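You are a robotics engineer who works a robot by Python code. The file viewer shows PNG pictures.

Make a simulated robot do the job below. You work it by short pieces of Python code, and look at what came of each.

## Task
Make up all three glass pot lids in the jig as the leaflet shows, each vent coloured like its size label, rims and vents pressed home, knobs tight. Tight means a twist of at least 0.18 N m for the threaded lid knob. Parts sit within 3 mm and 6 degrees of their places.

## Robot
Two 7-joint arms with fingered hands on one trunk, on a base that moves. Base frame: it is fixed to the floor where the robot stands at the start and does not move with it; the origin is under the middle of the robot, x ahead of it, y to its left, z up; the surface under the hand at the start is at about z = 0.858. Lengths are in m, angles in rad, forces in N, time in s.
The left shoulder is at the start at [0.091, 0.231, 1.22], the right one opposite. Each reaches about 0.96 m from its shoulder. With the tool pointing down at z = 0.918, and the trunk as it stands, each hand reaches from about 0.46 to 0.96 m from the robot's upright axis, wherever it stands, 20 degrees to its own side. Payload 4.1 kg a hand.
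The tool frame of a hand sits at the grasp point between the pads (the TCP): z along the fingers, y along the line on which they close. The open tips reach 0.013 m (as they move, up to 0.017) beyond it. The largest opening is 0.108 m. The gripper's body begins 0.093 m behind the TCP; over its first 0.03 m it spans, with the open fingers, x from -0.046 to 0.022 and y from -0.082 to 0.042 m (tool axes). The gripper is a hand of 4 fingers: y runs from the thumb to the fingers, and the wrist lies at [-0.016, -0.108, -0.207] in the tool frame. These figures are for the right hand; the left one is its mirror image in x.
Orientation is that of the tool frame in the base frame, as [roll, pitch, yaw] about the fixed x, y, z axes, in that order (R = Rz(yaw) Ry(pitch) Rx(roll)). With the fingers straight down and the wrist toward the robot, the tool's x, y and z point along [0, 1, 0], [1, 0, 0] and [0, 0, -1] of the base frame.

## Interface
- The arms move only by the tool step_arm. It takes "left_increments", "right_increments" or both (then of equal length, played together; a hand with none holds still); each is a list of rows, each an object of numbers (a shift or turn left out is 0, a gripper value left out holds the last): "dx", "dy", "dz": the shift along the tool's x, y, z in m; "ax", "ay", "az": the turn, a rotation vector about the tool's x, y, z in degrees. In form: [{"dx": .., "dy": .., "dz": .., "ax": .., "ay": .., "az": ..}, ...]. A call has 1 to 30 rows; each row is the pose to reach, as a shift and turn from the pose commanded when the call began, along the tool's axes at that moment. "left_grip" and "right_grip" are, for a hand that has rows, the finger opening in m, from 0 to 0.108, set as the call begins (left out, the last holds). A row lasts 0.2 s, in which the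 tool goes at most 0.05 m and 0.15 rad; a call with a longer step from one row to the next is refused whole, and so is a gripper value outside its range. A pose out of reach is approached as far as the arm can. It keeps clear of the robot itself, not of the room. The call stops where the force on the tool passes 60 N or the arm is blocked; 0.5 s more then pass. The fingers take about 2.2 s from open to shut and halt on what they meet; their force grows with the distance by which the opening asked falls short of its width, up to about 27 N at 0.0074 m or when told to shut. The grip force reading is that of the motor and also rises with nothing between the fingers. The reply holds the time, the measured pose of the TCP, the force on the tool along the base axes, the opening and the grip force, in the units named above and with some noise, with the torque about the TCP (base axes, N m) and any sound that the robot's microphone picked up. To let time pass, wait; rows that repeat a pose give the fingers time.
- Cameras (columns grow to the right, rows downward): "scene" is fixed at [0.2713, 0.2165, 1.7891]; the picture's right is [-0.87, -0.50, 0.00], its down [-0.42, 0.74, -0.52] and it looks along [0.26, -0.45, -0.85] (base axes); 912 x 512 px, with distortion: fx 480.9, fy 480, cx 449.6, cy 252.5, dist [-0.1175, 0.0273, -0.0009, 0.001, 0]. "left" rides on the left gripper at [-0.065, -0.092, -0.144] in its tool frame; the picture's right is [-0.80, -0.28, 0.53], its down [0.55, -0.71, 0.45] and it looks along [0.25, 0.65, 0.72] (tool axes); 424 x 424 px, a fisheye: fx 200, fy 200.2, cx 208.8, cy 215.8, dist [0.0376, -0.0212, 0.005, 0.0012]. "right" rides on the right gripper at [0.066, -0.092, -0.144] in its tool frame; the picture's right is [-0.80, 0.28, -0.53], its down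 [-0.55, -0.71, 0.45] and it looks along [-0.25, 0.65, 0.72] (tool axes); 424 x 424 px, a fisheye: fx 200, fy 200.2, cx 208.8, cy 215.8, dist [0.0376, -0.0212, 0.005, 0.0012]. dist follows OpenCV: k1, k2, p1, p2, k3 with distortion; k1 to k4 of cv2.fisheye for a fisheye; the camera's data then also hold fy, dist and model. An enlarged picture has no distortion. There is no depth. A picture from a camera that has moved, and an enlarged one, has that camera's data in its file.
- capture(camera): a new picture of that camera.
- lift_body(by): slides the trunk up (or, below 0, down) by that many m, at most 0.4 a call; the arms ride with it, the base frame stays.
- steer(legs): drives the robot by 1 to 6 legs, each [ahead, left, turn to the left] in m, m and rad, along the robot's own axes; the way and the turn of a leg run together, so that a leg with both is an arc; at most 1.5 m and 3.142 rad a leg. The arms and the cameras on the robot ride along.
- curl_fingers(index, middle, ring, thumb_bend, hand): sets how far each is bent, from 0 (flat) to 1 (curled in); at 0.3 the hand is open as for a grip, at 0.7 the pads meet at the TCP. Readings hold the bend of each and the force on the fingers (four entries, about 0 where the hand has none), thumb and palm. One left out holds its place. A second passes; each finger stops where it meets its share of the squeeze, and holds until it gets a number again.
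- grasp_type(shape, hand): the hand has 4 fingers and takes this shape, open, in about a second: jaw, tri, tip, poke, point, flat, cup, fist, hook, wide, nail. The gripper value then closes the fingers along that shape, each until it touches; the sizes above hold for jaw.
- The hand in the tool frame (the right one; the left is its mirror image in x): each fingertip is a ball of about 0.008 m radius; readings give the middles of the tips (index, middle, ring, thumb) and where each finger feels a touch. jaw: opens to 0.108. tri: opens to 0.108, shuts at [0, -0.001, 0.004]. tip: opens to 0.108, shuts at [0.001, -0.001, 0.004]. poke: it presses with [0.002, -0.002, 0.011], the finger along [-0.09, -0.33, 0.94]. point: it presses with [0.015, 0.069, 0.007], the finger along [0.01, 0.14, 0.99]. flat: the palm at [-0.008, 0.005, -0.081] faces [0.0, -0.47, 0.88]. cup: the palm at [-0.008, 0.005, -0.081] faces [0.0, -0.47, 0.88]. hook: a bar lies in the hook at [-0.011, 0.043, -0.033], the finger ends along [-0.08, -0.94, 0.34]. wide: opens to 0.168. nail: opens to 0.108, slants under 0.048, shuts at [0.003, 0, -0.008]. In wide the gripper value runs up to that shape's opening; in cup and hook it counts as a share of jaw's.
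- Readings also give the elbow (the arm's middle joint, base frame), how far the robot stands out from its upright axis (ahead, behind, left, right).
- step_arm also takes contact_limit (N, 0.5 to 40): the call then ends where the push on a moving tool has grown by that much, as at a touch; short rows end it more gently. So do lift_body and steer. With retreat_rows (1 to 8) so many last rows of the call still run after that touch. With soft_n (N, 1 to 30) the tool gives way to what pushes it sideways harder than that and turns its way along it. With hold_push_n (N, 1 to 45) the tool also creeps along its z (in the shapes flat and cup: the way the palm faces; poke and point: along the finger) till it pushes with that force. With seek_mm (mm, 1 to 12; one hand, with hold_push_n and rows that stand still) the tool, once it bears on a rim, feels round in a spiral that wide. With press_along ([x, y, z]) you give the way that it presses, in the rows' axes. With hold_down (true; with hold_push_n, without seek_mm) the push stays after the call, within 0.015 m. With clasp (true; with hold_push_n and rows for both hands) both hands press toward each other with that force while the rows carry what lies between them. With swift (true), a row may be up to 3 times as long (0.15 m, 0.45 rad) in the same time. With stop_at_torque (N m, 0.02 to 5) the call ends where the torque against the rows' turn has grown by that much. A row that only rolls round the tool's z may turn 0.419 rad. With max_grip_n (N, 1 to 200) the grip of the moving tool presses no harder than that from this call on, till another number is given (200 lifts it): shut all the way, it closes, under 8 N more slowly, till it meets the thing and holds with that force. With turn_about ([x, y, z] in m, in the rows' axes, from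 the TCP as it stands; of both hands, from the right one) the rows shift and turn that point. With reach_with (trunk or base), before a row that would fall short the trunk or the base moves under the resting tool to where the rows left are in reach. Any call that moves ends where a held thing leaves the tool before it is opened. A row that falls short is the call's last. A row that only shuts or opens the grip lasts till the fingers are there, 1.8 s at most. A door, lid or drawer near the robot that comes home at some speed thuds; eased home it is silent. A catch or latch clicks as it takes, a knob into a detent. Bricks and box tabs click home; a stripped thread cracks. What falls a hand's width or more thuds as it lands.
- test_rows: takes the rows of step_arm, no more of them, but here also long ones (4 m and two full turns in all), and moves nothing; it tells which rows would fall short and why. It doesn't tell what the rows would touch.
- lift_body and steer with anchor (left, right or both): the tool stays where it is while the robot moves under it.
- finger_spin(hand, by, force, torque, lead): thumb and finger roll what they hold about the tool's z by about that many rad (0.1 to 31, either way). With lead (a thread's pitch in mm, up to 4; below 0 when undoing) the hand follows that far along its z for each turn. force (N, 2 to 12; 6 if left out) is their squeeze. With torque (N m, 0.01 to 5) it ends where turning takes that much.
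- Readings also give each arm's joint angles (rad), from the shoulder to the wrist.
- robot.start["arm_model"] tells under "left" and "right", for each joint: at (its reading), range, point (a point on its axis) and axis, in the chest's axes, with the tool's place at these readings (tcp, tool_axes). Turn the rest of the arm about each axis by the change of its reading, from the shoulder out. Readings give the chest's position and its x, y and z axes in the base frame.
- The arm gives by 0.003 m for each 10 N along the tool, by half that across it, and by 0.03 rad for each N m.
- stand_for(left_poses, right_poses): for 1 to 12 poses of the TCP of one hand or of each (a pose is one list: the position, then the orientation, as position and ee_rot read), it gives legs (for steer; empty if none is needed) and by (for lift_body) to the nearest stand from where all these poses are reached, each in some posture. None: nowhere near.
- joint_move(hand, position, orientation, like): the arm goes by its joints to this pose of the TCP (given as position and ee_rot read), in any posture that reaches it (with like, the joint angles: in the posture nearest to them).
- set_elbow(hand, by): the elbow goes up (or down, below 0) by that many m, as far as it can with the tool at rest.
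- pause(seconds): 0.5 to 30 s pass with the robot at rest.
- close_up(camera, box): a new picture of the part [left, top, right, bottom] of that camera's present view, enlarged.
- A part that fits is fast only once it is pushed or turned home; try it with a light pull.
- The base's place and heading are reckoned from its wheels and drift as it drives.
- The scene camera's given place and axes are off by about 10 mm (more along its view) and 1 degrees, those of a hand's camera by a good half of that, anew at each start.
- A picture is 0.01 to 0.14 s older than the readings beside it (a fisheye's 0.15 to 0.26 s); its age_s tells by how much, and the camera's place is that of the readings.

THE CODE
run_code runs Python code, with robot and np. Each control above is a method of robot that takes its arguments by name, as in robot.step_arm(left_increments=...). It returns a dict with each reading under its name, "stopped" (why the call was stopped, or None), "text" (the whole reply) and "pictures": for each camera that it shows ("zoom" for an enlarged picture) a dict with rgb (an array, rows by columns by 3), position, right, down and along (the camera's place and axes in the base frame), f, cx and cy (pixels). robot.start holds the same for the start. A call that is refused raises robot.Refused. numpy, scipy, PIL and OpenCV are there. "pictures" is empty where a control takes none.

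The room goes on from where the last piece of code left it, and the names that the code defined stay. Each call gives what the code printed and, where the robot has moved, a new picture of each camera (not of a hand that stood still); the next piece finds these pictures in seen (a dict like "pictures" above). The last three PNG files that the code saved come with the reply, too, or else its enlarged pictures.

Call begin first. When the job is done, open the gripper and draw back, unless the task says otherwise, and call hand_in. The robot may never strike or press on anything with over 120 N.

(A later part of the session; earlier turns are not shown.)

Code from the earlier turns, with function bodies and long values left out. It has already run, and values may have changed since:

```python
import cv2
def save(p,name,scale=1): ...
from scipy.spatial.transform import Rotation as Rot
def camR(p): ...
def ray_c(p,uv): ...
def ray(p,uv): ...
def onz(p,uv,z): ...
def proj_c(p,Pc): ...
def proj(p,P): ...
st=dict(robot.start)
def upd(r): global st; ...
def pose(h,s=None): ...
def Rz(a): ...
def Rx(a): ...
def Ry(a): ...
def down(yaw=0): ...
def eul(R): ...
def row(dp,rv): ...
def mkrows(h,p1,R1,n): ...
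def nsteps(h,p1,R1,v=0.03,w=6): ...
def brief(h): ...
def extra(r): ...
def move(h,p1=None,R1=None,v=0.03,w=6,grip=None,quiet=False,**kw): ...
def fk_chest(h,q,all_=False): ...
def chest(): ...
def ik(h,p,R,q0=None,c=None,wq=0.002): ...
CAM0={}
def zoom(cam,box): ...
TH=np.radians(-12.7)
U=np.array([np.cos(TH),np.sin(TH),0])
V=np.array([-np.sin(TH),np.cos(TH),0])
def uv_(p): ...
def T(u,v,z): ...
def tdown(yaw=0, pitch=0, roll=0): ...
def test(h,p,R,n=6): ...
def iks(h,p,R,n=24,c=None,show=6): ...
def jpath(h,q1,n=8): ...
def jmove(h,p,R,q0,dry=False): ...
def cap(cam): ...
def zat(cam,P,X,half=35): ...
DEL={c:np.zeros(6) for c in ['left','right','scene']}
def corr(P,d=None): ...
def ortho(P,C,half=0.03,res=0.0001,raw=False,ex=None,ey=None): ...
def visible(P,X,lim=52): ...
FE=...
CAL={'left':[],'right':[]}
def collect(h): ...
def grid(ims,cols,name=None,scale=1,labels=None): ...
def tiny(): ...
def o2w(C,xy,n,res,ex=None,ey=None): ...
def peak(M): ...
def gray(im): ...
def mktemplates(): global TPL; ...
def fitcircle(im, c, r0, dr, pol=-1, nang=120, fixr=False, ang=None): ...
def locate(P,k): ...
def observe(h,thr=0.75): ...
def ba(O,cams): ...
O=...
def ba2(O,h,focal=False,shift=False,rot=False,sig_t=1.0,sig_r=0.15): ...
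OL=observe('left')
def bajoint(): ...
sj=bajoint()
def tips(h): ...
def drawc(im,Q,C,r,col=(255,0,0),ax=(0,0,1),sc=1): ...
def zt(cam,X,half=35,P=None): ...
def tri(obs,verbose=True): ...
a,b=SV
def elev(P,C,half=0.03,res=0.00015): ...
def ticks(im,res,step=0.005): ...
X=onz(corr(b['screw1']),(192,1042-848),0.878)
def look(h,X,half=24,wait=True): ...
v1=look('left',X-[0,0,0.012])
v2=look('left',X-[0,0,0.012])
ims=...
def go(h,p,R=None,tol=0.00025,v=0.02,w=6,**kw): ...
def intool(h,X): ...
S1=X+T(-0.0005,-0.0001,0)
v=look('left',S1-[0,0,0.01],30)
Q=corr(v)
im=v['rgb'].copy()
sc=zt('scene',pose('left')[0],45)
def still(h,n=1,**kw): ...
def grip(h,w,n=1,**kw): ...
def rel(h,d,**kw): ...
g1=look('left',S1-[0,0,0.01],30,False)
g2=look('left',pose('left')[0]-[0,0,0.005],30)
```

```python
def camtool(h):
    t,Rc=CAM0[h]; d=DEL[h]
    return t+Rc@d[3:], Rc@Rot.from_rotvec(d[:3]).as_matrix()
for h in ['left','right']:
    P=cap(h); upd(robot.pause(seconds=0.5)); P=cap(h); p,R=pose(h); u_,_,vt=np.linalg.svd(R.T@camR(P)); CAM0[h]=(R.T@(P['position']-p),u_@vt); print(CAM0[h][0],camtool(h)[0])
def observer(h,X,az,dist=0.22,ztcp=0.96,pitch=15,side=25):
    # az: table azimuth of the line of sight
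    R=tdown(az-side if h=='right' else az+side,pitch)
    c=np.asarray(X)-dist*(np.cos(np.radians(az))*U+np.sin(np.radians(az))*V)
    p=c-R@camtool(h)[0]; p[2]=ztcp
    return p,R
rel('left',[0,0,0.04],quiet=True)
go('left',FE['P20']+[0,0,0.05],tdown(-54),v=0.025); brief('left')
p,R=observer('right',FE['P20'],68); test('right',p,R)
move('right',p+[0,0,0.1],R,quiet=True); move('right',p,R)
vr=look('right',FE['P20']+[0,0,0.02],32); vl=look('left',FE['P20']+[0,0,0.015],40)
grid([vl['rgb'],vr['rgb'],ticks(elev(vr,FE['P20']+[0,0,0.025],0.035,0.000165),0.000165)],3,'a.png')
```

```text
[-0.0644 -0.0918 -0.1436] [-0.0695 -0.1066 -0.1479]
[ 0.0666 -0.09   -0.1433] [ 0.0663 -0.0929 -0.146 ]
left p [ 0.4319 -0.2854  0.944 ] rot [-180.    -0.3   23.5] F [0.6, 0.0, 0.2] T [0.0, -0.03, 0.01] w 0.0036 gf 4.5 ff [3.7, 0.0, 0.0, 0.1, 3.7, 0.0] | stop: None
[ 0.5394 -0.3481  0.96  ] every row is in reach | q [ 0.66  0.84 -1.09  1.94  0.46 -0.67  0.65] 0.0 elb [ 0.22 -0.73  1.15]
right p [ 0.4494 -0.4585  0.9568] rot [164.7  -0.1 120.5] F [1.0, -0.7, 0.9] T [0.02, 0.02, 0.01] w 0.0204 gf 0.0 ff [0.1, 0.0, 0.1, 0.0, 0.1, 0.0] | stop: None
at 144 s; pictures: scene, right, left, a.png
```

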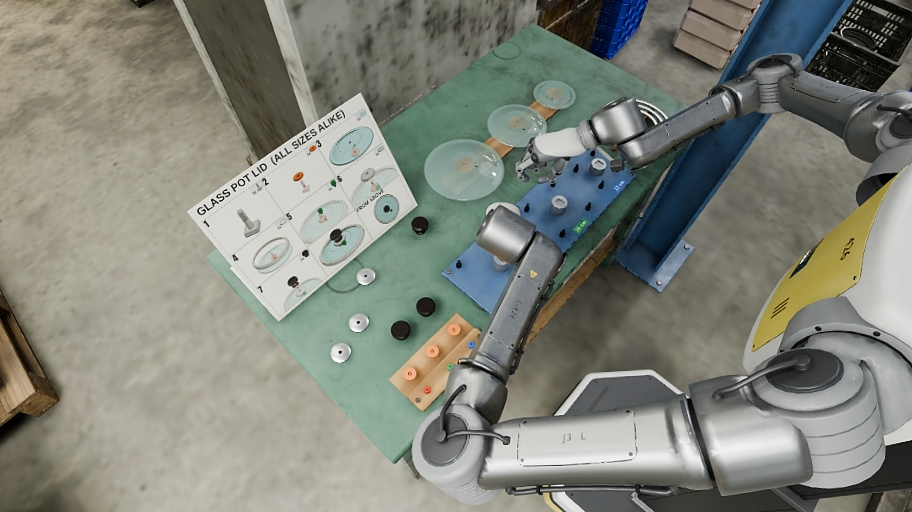

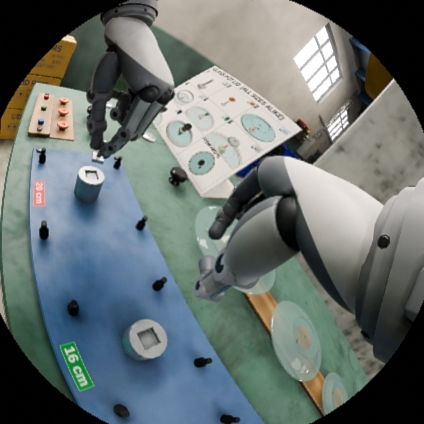

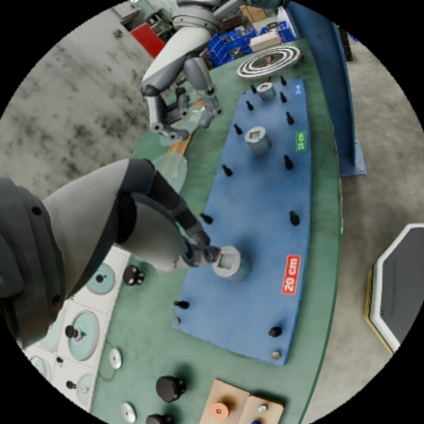

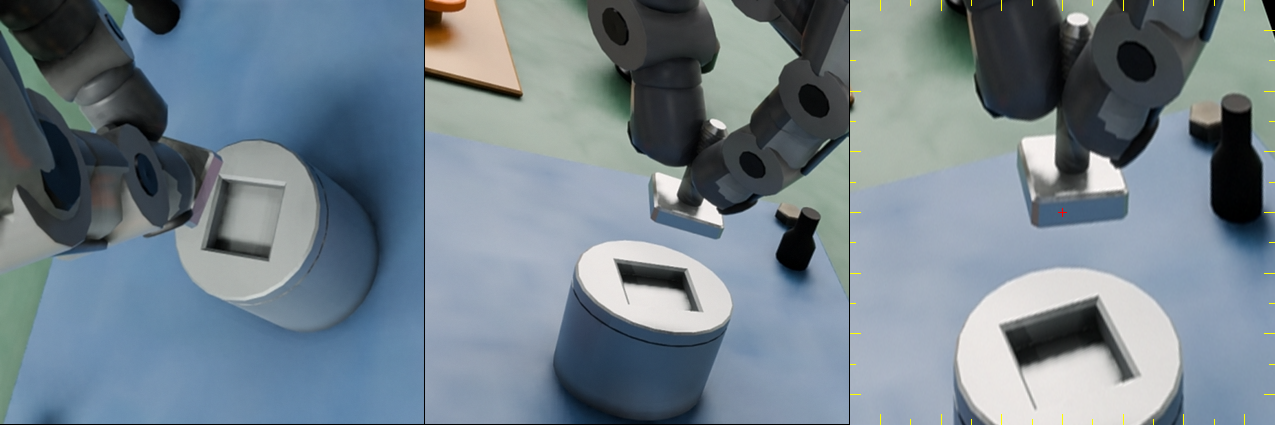

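```python
tcpR=[[0.4488,-0.4486,1.0016],[0.4696,-0.3582,0.9994],[0.4715,-0.2992,1.0512],[0.4679,-0.2521,1.001],[0.4707,-0.2997,0.9996],[0.4984,-0.5026,1.0506],[0.5022,-0.6172,1.0195],[0.4698,-0.5491,1.1005]]
tcpL=[[0.5009,-0.117,1.0187],[0.4697,-0.1636,1.0018],[0.4708,-0.239,1.03],[0.4978,-0.2996,1.0003],[0.5015,-0.331,1.02],[0.4996,-0.4207,1.0196],[0.4988,-0.1975,1.0599],[0.4991,-0.051,1.0517]]
views=sorted(set((o[0],o[1]) for o in O+OL)); SS=sj.x[36:].reshape(-1,6)
for h,L,o in [('right',tcpR,1),('left',tcpL,0)]:
    for i,t in enumerate(L):
        P=list(CAL[h][i+o].values())[0]; Rt=camR(P)@CAM0[h][1].T
        d=T(*t)+Rt@np.array([0.066 if h=='right' else -0.065,-0.092,-0.144])-P['position']
        print(h,i,(uv_(d)*1000).round(2),'tool',(d@Rt*1000).round(2),'S',(uv_(SS[views.index((h,i+o)),:3])*1000).round(2))
tiny()
```

```text
right 0 [-2.14 -0.52 -0.46] tool [ 0.63 -2.11  0.47] S [-0.75  0.21  0.88]
right 1 [-1.25 -1.17  0.25] tool [ 0.77 -1.53 -0.25] S [-0.04 -0.2   0.91]
right 2 [-1.39 -0.46 -0.8 ] tool [ 1.39 -0.6   0.71] S [-0.19  0.13 -0.62]
right 3 [-1.03 -1.95  0.03] tool [-0.61 -2.11  0.18] S [ 0.16 -0.92 -0.16]
right 4 [-2.35 -0.73 -1.07] tool [ 0.12 -2.23  1.48] S [ 0.39  1.33 -0.48]
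right 5 [ 0.08 -1.65 -1.36] tool [-1.94  0.03  0.91] S [ 0.22 -0.37 -0.61]
right 6 [-1.38 -1.53 -0.94] tool [-1.91 -0.59  1.07] S [-0.43 -0.68 -0.28]
right 7 [-0.72 -0.2  -0.29] tool [ 0.53 -0.58  0.14] S [ 0.48 -0.13 -0.12]
left 0 [-0.6  -0.47 -0.8 ] tool [-0.65 -0.41  0.8 ] S [ 0.14 -0.15  0.63]
left 1 [ 0.09 -0.88 -0.77] tool [-0.43  0.78  0.77] S [-0.18 -0.65  0.04]
left 2 [1.03 0.96 0.53] tool [ 1.12 -0.76 -0.66] S [ 0.14  0.7  -0.21]
left 3 [0.97 0.79 0.01] tool [ 1.17 -0.2   0.4 ] S [ 0.42 -0.54  0.17]
left 4 [-0.24  1.35 -0.53] tool [ 1.05 -0.76  0.68] S [-0.26  0.1  -1.01]
left 5 [-0.08  0.45  0.95] tool [ 0.16 -0.42 -0.95] S [-0.26  0.42  0.23]
left 6 [-1.06  1.24 -1.2 ] tool [ 1.36 -1.04  1.09] S [-0.23 -0.14 -0.63]
left 7 [-0.11 -0.1   0.18] tool [-0.15  0.07 -0.17] S [0.24 0.27 0.78]
at 144 s; pictures: t.png
```

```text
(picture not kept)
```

```python
def shiftP(P,d):
    Q=dict(P); Q['position']=P['position']+d; return Q
def register(P,k):
    X,s_,r_=locate(P,k)
    return shiftP(P,FE[k]-X),(uv_(FE[k]-X)*1000).round(2),round(float(s_),2)
vr2,d1,s1=register(vr,'P20'); vl2,d2,s2=register(vl,'P20'); print(d1,s1,d2,s2)
C=FE['P20']
ims=[ticks(ortho(w,np.r_[C[:2],zz],0.02,0.0001),0.0001) for w in (vr2,vl2) for zz in (C[2],0.9242,0.9482)]
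grid(ims,3,'a.png')
```

```text
[-2.01 -2.35  0.  ] 0.81 [0.94 0.34 0.  ] 0.78
at 144 s; pictures: a.png
```

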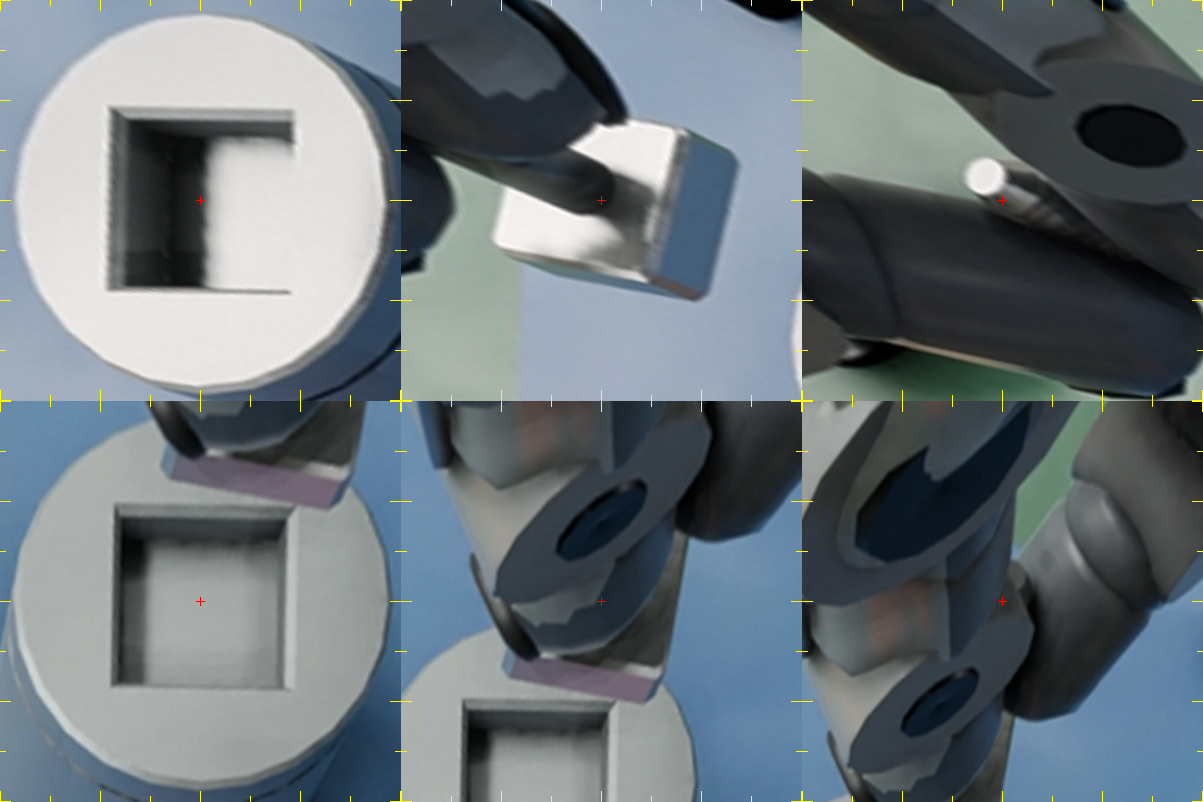

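```python
def turn_at(h,X,ang,d=(0,0,0),axis=(0,0,1),**kw):
    p,R=pose(h); M=Rot.from_rotvec(np.array(axis,float)*ang,degrees=True).as_matrix()
    return go(h,X+M@(p-X)+np.array(d),M@R,**kw)
turn_at('left',np.r_[(C+T(0.0014,0.0007,0))[:2],0.92],10,T(-0.0014,-0.0007,-0.022),v=0.01); brief('left')
def two(k,zs,half=0.02,res=0.0001,hr=28,reg=True):
    C=FE[k]; vr=look('right',C+[0,0,0.008],hr); vl=look('left',C+[0,0,0.008],hr+4,False)
    if reg:
        vr,d1,s1=register(vr,k); vl,d2,s2=register(vl,k); print('reg',d1,s1,d2,s2)
    ims=[ticks(ortho(w,np.r_[C[:2],zz],half,res),res) for w in (vr,vl) for zz in zs]
    grid(ims,len(zs) if len(zs)>2 else 4,'a.png'); return vr,vl
vr,vl=two('P20',[C[2],pose('left')[0][2]-0.0198])
```

```text
left p [ 0.4303 -0.2857  0.9227] rot [179.6  -0.6  33.6] F [0.0, 0.1, 0.1] T [0.0, 0.02, 0.02] w 0.0029 gf 4.7 ff [3.5, 0.0, 0.0, 0.0, 3.3, 0.0] | stop: None
reg [-1.91 -2.42  0.  ] 0.65 [0.87 0.19 0.  ] 0.61
at 148 s; pictures: scene, left, a.png
```

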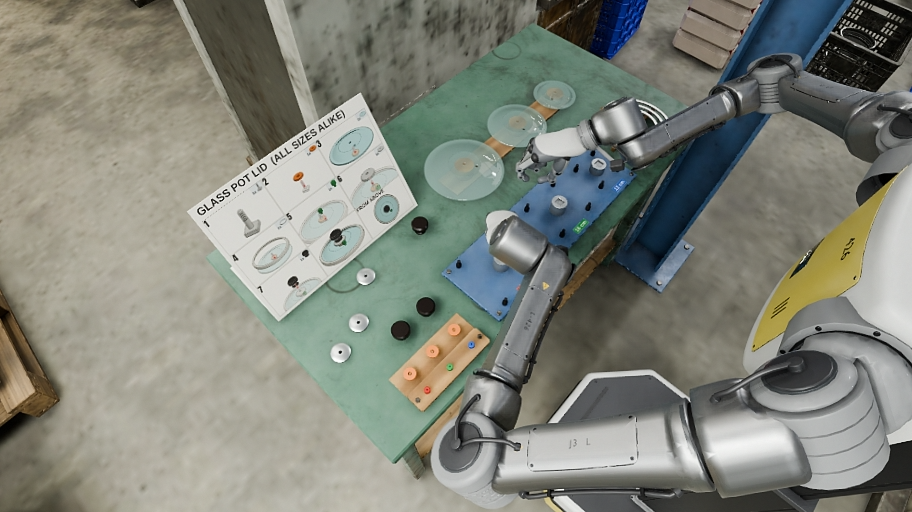

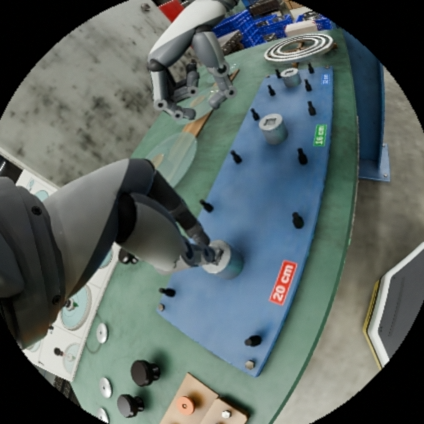

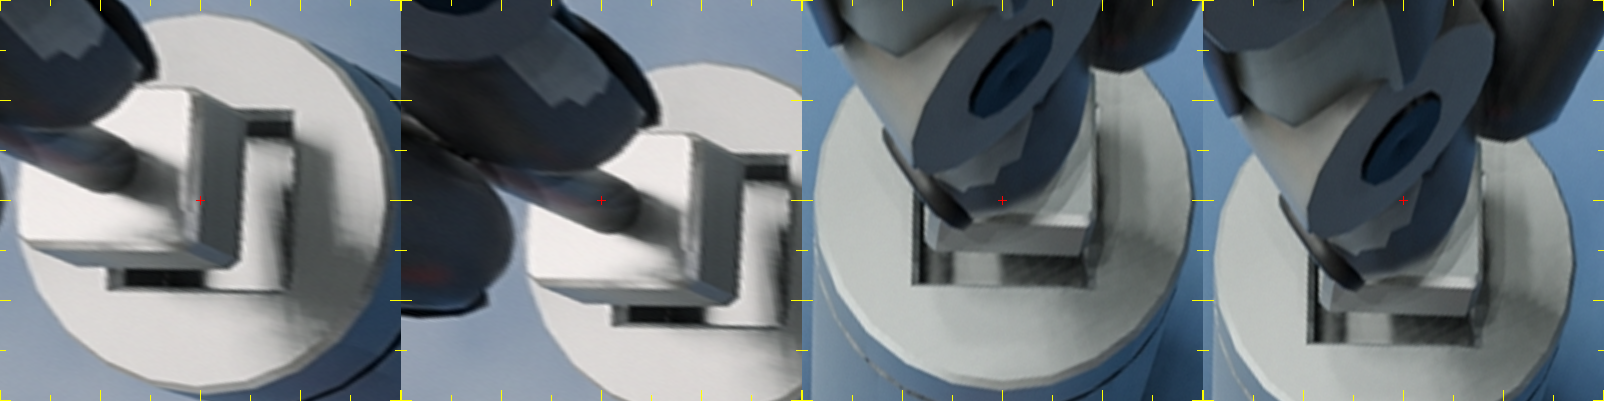

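```python
def descend(h,dz,lim=3,step=0.001,d=(0,0,-1),**kw):
    p,R=pose(h); n=min(30,max(1,int(round(dz/step))))
    r=upd(robot.step_arm(**{h+'_increments':mkrows(h,p+np.array(d)*dz,R,n)},contact_limit=lim,**kw))
    brief(h); extra(r); print('   moved',(uv_(pose(h)[0]-p)*1000).round(1)); return r
descend('left',0.0105,2.5)
vr,vl=two('P20',[C[2]],reg=False)
```

```text
left p [ 0.4301 -0.2848  0.9179] rot [179.5  -0.6  33.6] F [0.7, -0.3, 1.6] T [0.04, 0.0, -0.02] w 0.0023 gf 6.8 ff [4.7, 0.0, 0.0, 0.1, 5.0, 0.0] | stop: stopped in row 7 (left hand): the force on the tool changed by as much as was asked; the commanded pose now lies on the row's line, as far along as the tool got
   moved [ 0.1  0.  -3.7]
at 151 s; pictures: scene, left, a.png
```

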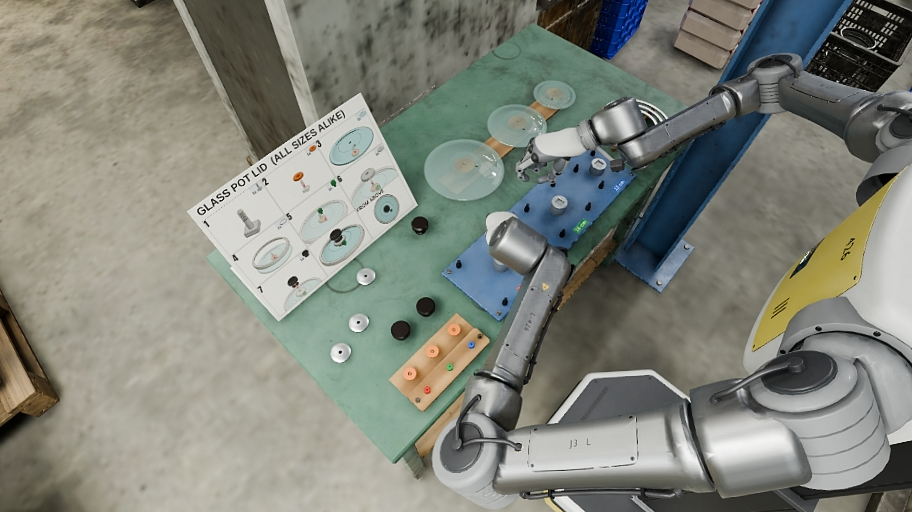

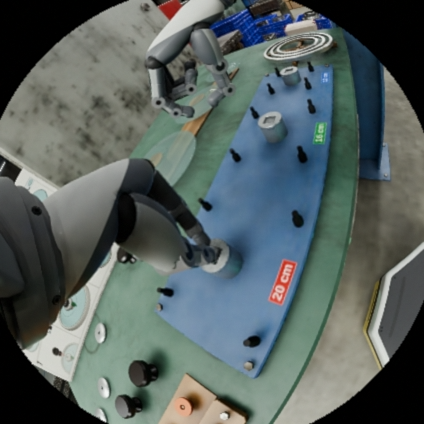

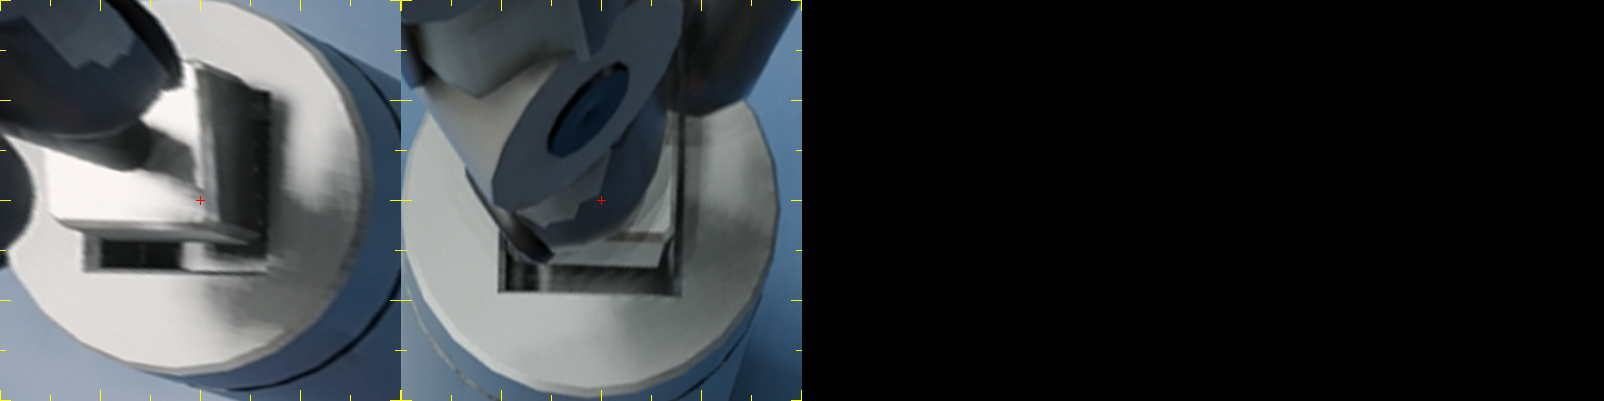

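```python
vr=look('right',C+[0,0,0.008],18); vl=look('left',C+[0,0,0.008],22,False)
def face(P,C,half=0.025,res=0.00009):
    Q=corr(P); d=np.asarray(C)-Q['position']; d/=np.linalg.norm(d)
    ex=np.cross(d,[0,0,1.]); ex/=np.linalg.norm(ex); ey=np.cross(d,ex)
    return ortho(P,C,half,res,ex=ex,ey=ey)
grid([face(vr,C+[0,0,0.01]),face(vl,C+[0,0,0.01])],2,'a.png'); brief('left'); print(st['left_fingertips'])
```

```text
left p [ 0.4301 -0.2848  0.9176] rot [179.6  -0.6  33.6] F [-0.2, 0.8, 1.4] T [-0.02, 0.03, 0.01] w 0.0051 gf 4.7 ff [3.2, 0.1, 0.0, 0.0, 3.6, 0.0] | stop: None
[[-0.0024, 0.0077, 0.0037], [0.0088, -0.0029, -0.0622], [0.0263, -0.0056, -0.0692], [-0.0004, -0.0092, 0.003]]
at 151 s; pictures: scene, a.png
```

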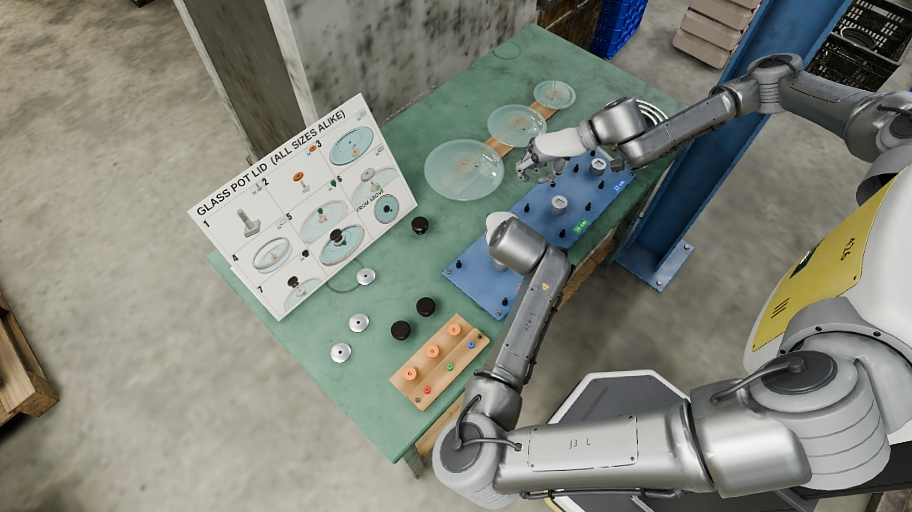

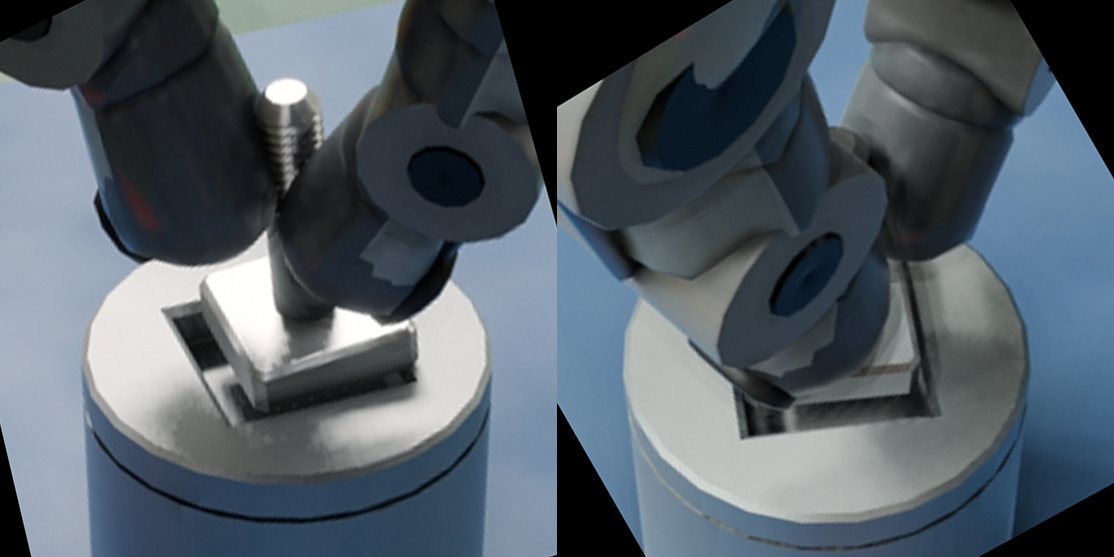

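```python
def nudge(h,d,n=2,**kw):
    # shift of the commanded pose, in base axes
    p,R=pose(h); dp=R.T@np.array(d,float)
    n=max(n,int(np.ceil(np.linalg.norm(d)/0.01)))
    r=upd(robot.step_arm(**{h+'_increments':[row(dp*(i+1)/n,[0,0,0]) for i in range(n)]},**kw)); 
    if r['stopped']: print(r['stopped'])
    return r
p0=pose('left')[0]
nudge('left',[0,0,0.002]); nudge('left',T(-0.0018,-0.0003,0)); upd(robot.pause(seconds=0.5)); print(uv_(pose('left')[0]-p0)*1000)
descend('left',0.007,2.5)
def faces(X,half=0.025,res=0.0001,hr=18,cams=('right','left')):
    out=[]; upd(robot.pause(seconds=0.5))
    for c in cams:
        P=cap(c); dist=np.linalg.norm(X-P['position'])
        out.append(zt(c,X,max(14,P['f']*half*1.15/dist),P))
    grid([face(v,X,half,res) for v in out],len(out),'a.png'); return out
vr,vl=faces(C+[0,0,0.008])
```

```text
[-1.3918 -2.4663  1.9   ]
left p [ 0.4298 -0.2863  0.9137] rot [179.6  -0.6  33.6] F [0.7, 0.7, 0.1] T [0.0, 0.0, 0.02] w 0.0055 gf 4.1 ff [2.9, 0.0, 0.1, 0.1, 2.7, 0.1] | stop: None
   moved [ 1.4  0.9 -5.8]
at 156 s; pictures: scene, left, a.png
```

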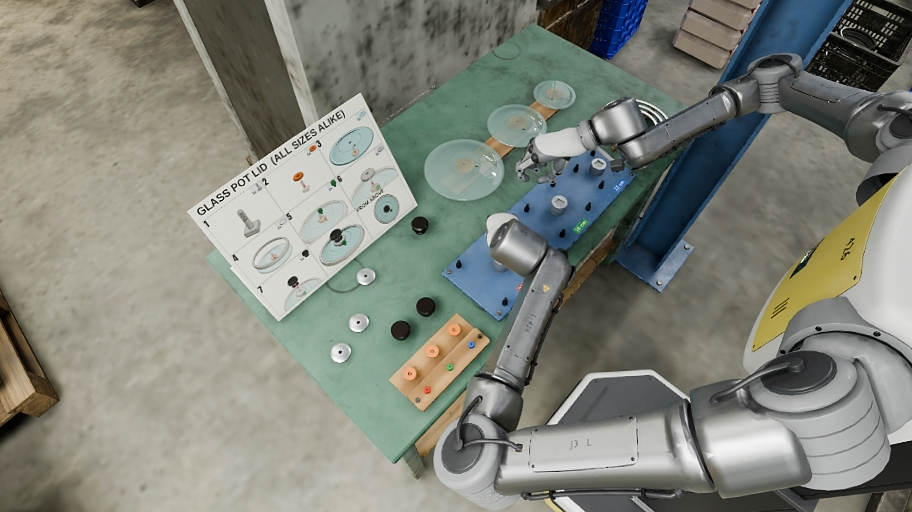

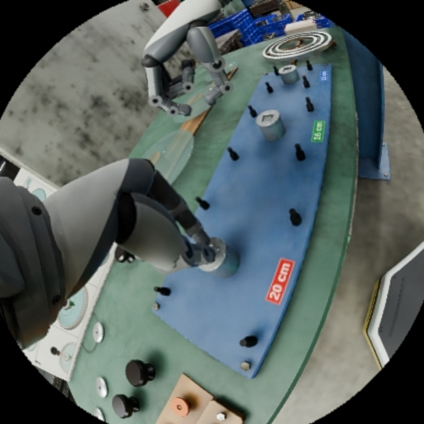

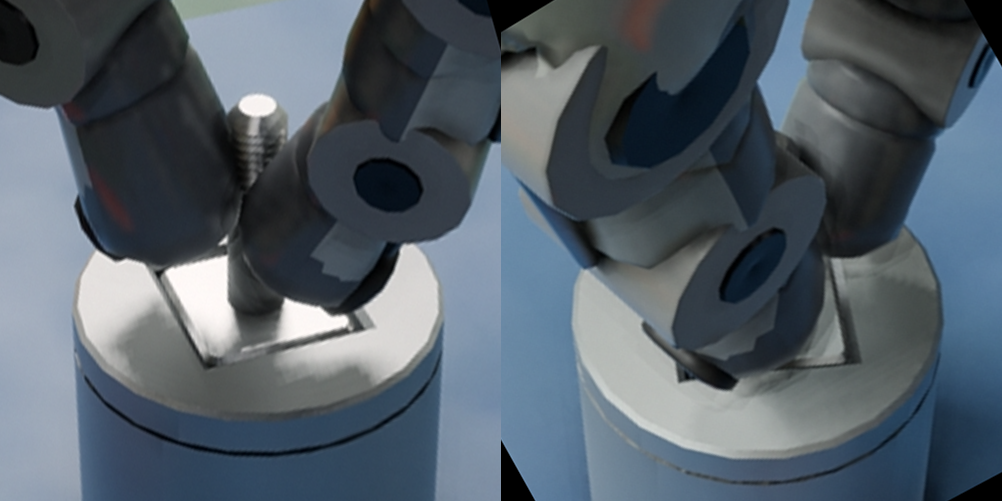

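```python
descend('left',0.002,2)
grip('left',0.016,3)
rel('left',[0,0,0.05],v=0.01)
vr,vl=faces(C+[0,0,0.008])
```

```text
left p [ 0.4278 -0.2853  0.9104] rot [179.5  -0.6  33.6] F [-3.4, -2.2, 1.3] T [-0.04, -0.04, 0.0] w 0.0006 gf 10.4 ff [0.1, 0.1, 0.1, 0.0, 0.0, 0.0] | stop: stopped in row 2 (left hand): the force on the tool changed by as much as was asked; the commanded pose now lies on the row's line, as far along as the tool got
   moved [-2.   0.5 -3.4]
left p [ 0.4287 -0.286   0.9097] rot [179.6  -0.6  33.6] F [0.1, -0.4, 0.2] T [-0.02, -0.02, 0.0] w 0.0182 gf 0.1 ff [0.1, 0.1, 0.0, 0.0, 0.1, 0.0] | stop: None
left p [ 0.4282 -0.2855  0.961 ] rot [179.5  -0.6  33.6] F [0.1, 0.6, -0.2] T [-0.01, 0.0, 0.0] w 0.0182 gf 0.0 ff [0.0, 0.1, 0.0, 0.0, 0.0, 0.0] | stop: None
at 161 s; pictures: scene, left, a.png
```

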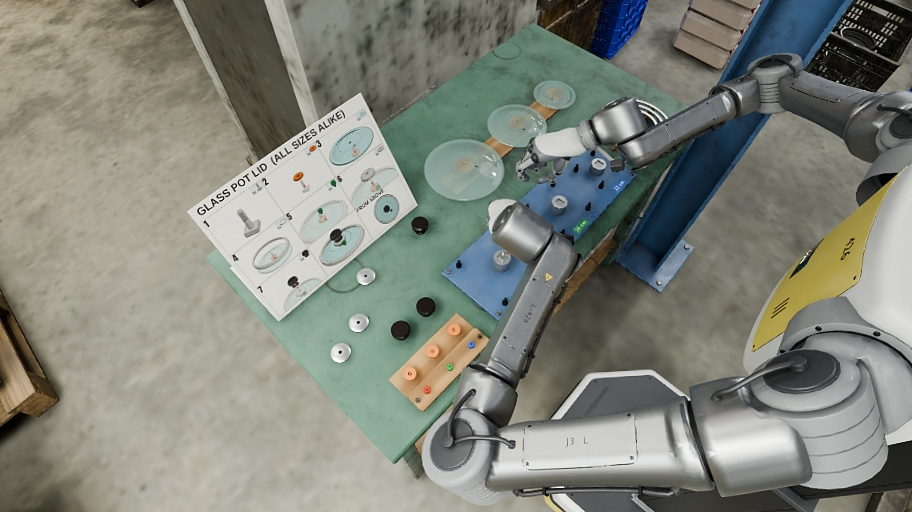

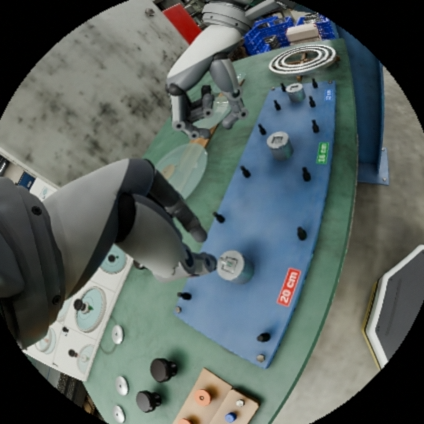

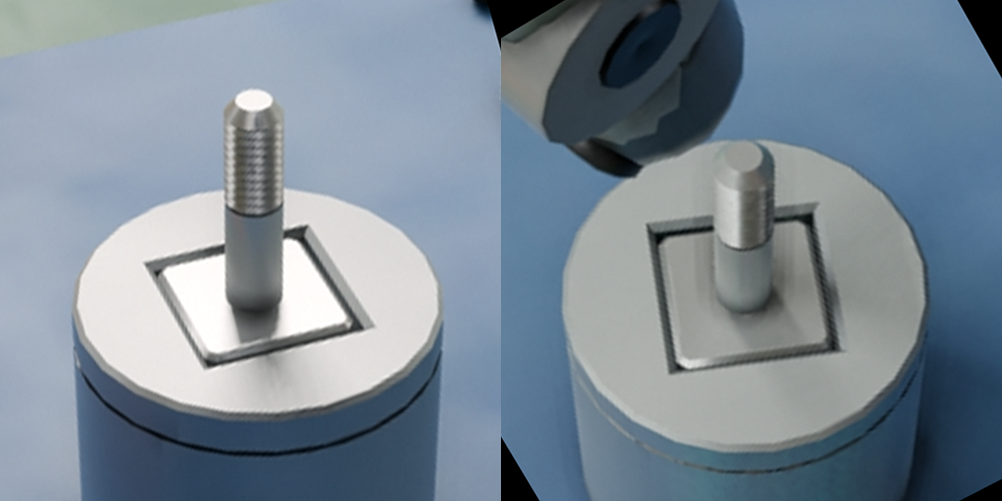

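```python
move('right',T(0.5,-0.5,1.15),tdown(20),quiet=True)
move('left',T(0.5,-0.1,1.1),tdown(-30),quiet=True)
move('left',T(0.52,0.3,1.2),tdown(-5,10),quiet=True)
print(st['left_joint angles'],st['right_joint angles'])
upd(robot.pause(seconds=0.5)); P=cap('left'); Sc=cap('scene')
def floorview(P,C,half,res):
    im=ortho(P,C,half,res); n=im.shape[0]
    im=np.ascontiguousarray(im); c=uv_(C)
    for k in np.arange(-3,3,0.25):
        x=int((c[1]-k)/res+(n-1)/2); y=int((c[0]-k)/res+(n-1)/2)
        if 0<=x<n: cv2.line(im,(x,0),(x,n),(255,255,0) if k%1==0 else (120,120,120)); cv2.putText(im,'v%.2f'%k,(x+2,12),0,0.35,(255,0,0))
        if 0<=y<n: cv2.line(im,(0,y),(n,y),(255,255,0) if k%1==0 else (120,120,120)); cv2.putText(im,'u%.2f'%k,(2,y-2),0,0.35,(255,0,0))
    return im
grid([floorview(P,T(0.9,0.7,0),1.3,0.004),floorview(Sc,T(0.9,0.7,0),1.3,0.004)],2,'a.png')
```

```text
[0.237, 1.838, -0.405, 1.958, 1.375, -0.546, 0.52] [1.056, 1.367, -1.084, 2.323, 0.995, -1.066, 0.99]
at 170 s; pictures: scene, right, left, a.png
```

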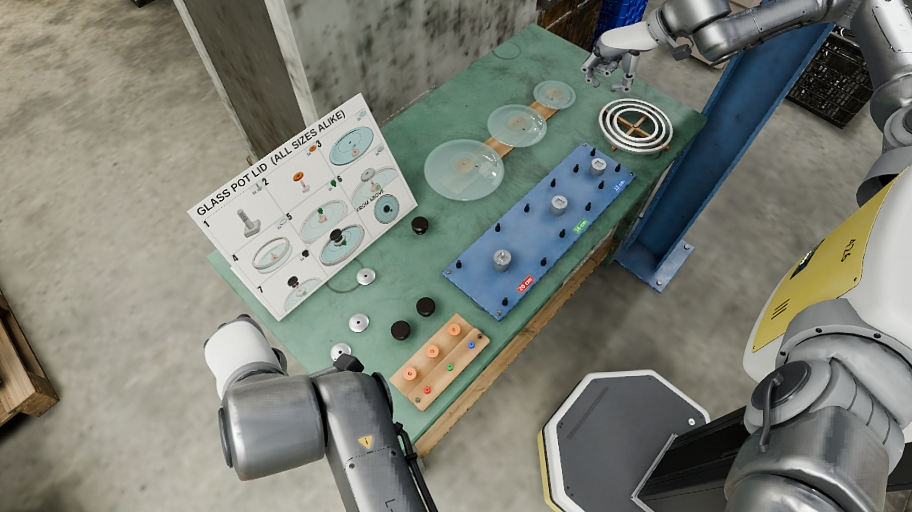

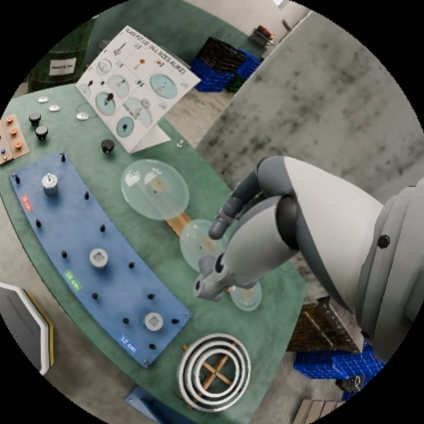

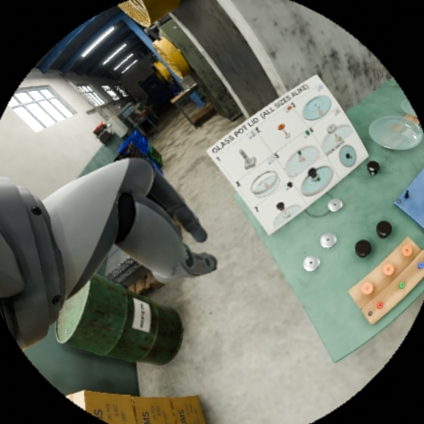

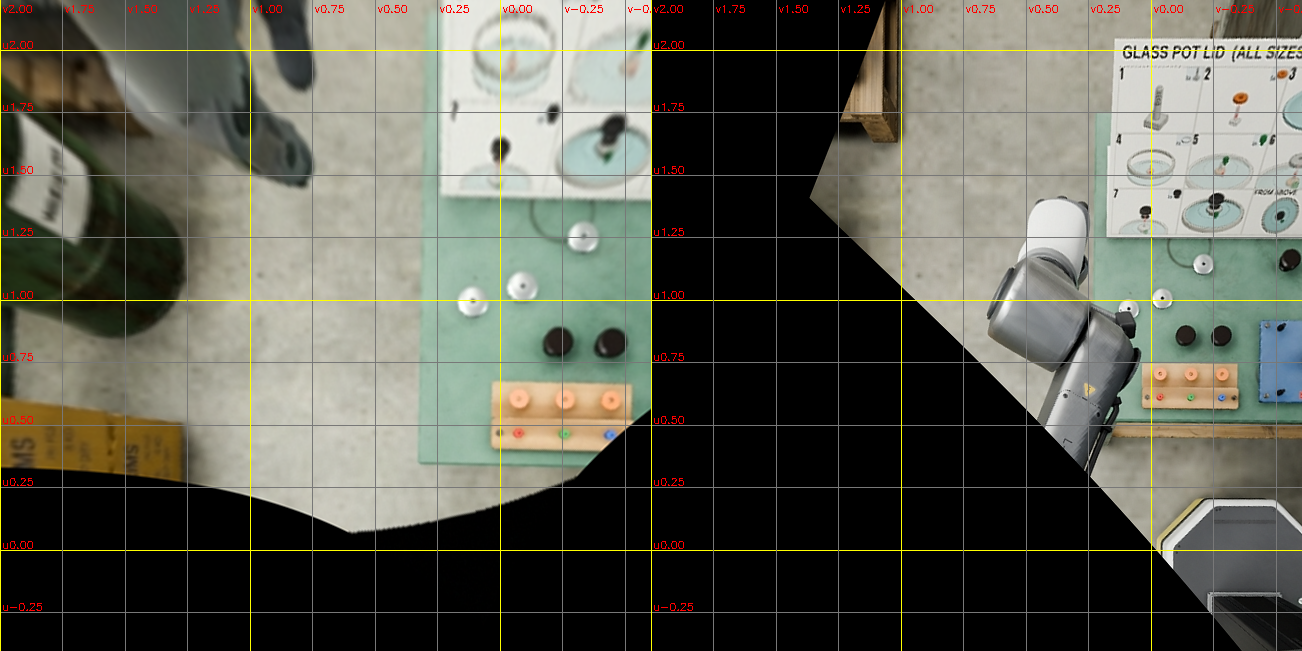

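```python
def base():
    x,y,a=st['robot x, y, heading']; return np.array([x,y,0]),a
def RB(x,y,z):
    b,a=base(); return b+Rz(np.degrees(a))@np.array([x,y,z])
def rdown(yaw=0,pitch=0): return down(yaw+np.degrees(base()[1]))@Rx(-pitch)
def where():
    b,a=base(); print('base uv',uv_(b)[:2],'heading',round(np.degrees(a-TH),1),'out',st['stands out'],'chest z',st['chest position'][2])
QG=[1.0,1.0,-1.0,2.1,0.9,-1.3,0.9]
jmove('left',RB(0.58,0.24,1.27),rdown(-15,15),QG,dry=True)
jmove('left',RB(0.58,0.24,1.27),rdown(-15,15),QG)
jmove('right',RB(0.58,-0.24,1.27),rdown(15,15),QG)
where()
r=upd(robot.steer(legs=[[0,0.65,0]])); extra(r); where()
```

```text
q [ 0.94  1.36 -0.7   2.44  0.91 -1.23  1.1 ] 0.0
  tcp [0.51 0.3  1.2 ] elb [0.04 0.36 1.44] wr [0.37 0.33 1.39]
  tcp [0.52 0.26 1.2 ] elb [0.05 0.37 1.42] wr [0.38 0.3  1.38]
  tcp [0.52 0.21 1.19] elb [0.06 0.37 1.4 ] wr [0.39 0.26 1.38]
  tcp [0.52 0.16 1.2 ] elb [0.08 0.37 1.38] wr [0.39 0.21 1.39]
  tcp [0.52 0.12 1.21] elb [0.11 0.36 1.37] wr [0.39 0.17 1.4 ]
  tcp [0.52 0.07 1.23] elb [0.13 0.35 1.36] wr [0.39 0.12 1.41]
  tcp [0.51 0.02 1.25] elb [0.16 0.34 1.35] wr [0.37 0.08 1.43]
  tcp [ 0.5  -0.02  1.27] elb [0.19 0.33 1.35] wr [0.35 0.04 1.44]
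q [ 0.94  1.36 -0.7   2.44  0.91 -1.23  1.1 ] 0.0
left p [ 0.4865 -0.1283  1.2691] rot [165.1   0.2  61.5] F [-0.7, 0.6, -0.6] T [0.0, 0.01, 0.0] w 0.0182 gf 0.1 ff [0.0, 0.0, 0.1, 0.0, 0.0, 0.0] | stop: None
[0.902, 1.368, -0.658, 2.454, 0.915, -1.232, 1.096] [0.1836 0.3248 1.3454]
q [ 0.91  1.4  -0.69  2.44  0.91 -1.2   1.1 ] 0.0
right p [ 0.3731 -0.5949  1.2708] rot [165.2  -0.1  91.6] F [0.3, 0.3, -0.2] T [-0.02, -0.01, 0.03] w 0.0204 gf 0.0 ff [0.0, 0.0, 0.1, 0.0, 0.0, 0.0] | stop: None
[0.935, 1.412, -0.698, 2.461, 0.927, -1.204, 1.119] [ 0.1663 -0.8362  1.3599]
base uv [-0.0807 -0.2495] heading -0.8 out [0.624, 0.289, 0.648, 0.649] chest z 1.3406
base uv [-0.0751  0.3909] heading -0.9 out [0.624, 0.289, 0.648, 0.648] chest z 1.3404
at 178 s; pictures: scene, right, left
```

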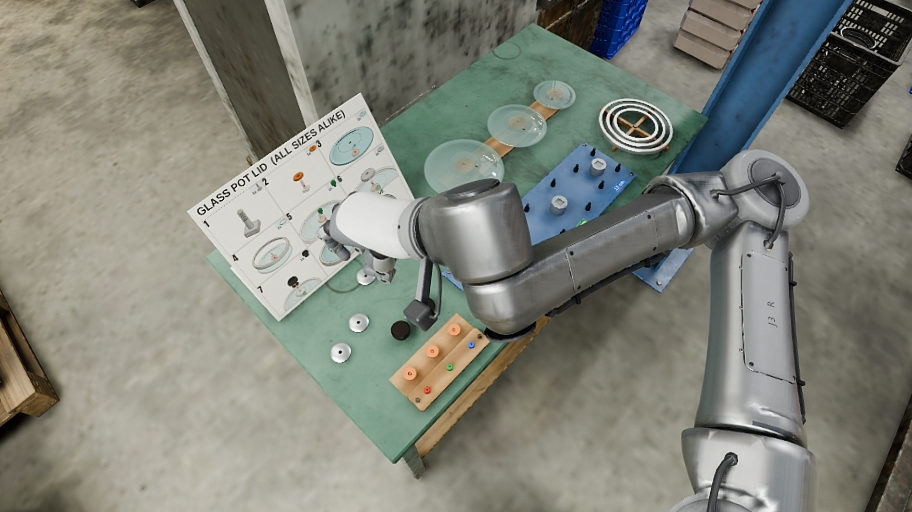

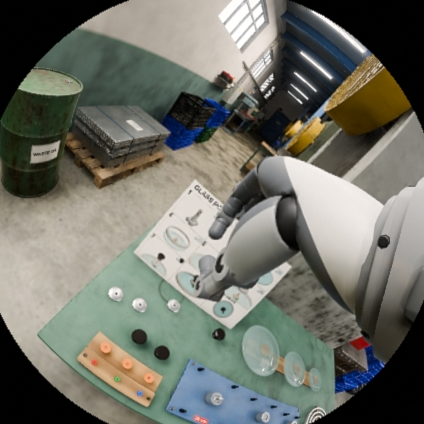

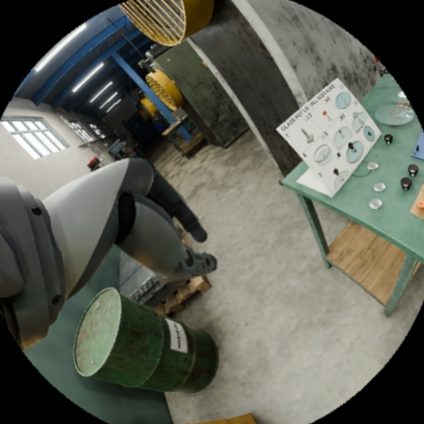

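```python
Pl=seen['left']|{'cam':'left'}; Pr=seen['right']|{'cam':'right'}
tri([(Pl,(172,45)),(Pr,(335,128))]); tri([(Pl,(185,38)),(Pr,(350,133))])
for uv in [(172,45),(150,40),(190,35)]:
    d=ray(corr(Pl),uv)[0]; print(uv_(Pl['position']),uv_(d))
r=upd(robot.steer(legs=[[0,0,-1.555]])); extra(r); where()
```

```text
tri [ 2.3514 -0.2596  1.8021] miss mm [33.68, 33.68]
tri [ 2.2774 -0.3785  1.8226] miss mm [10.93, 10.93]
[0.3729 0.5923 1.386 ] [ 0.9011 -0.383   0.2032]
[0.3729 0.5923 1.386 ] [ 0.9032 -0.3231  0.2825]
[0.3729 0.5923 1.386 ] [ 0.8646 -0.4644  0.1918]
base uv [-0.0737  0.3914] heading -88.1 out [0.624, 0.289, 0.648, 0.649] chest z 1.3396
at 183 s; pictures: scene, right, left
```

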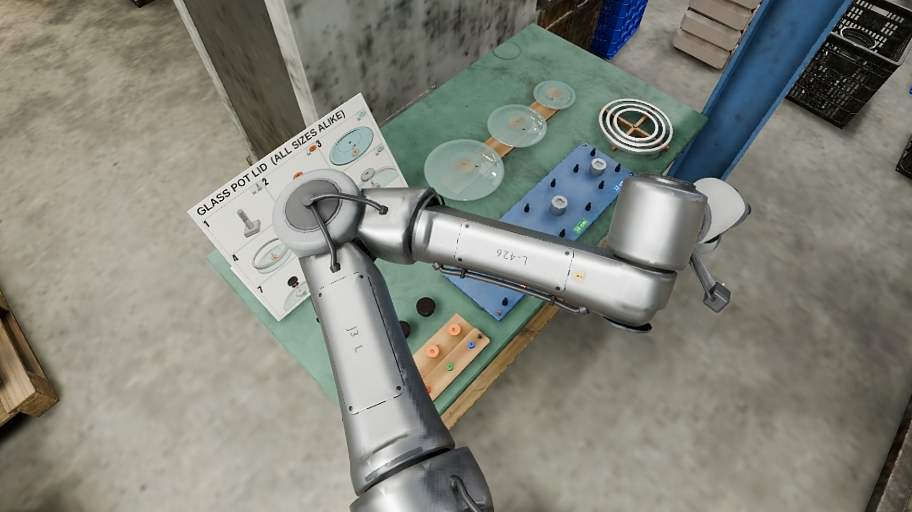

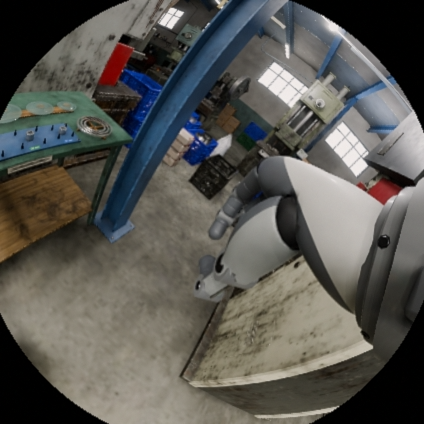

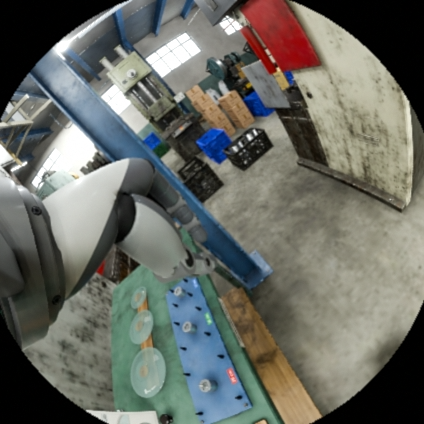

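```python
Pl=seen['left']|{'cam':'left'}; Pr=seen['right']|{'cam':'right'}
print('cabinet',uv_(onz(corr(Pr),[(183,377),(222,302),(258,418)],0)),uv_(onz(corr(Pl),[(403,211),(299,164)],0)))
print('table corner',uv_(onz(corr(Pl),[(279,423)],0.85)), 'P20',uv_(onz(corr(Pl),[(205,386)],0.895)))
def drive_to(u,v,hd,**kw):
    b,a=base(); d=Rz(-np.degrees(a))@(T(u,v,0)-b)
    legs=[]
    if np.linalg.norm(d)>0.004: legs.append([float(d[0]),float(d[1]),0])
    da=np.radians(hd)+TH-a
    if abs(da)>0.01: legs.append([0,0,float(da)])
    r=upd(robot.steer(legs=legs,**kw)); extra(r); print(r['stopped']); where()
drive_to(-0.07,0.68,-90)
drive_to(0.92,0.68,-90)
```

```text
cabinet [[-0.9176 -0.4767  0.    ]
 [-0.9477 -1.2953  0.    ]
 [-1.7444 -0.4386 -0.    ]] [[-0.9112 -0.4617  0.    ]
 [-0.9294 -1.7749  0.    ]]
table corner [ 0.3578 -0.0071  0.85  ] P20 [ 0.4778 -0.1838  0.895 ]
None
base uv [-0.0634  0.6778] heading -89.9 out [0.623, 0.289, 0.647, 0.65] chest z 1.3401
None
base uv [0.9296 0.6691] heading -90.2 out [0.624, 0.289, 0.65, 0.647] chest z 1.3389
at 191 s; pictures: scene, right, left
```

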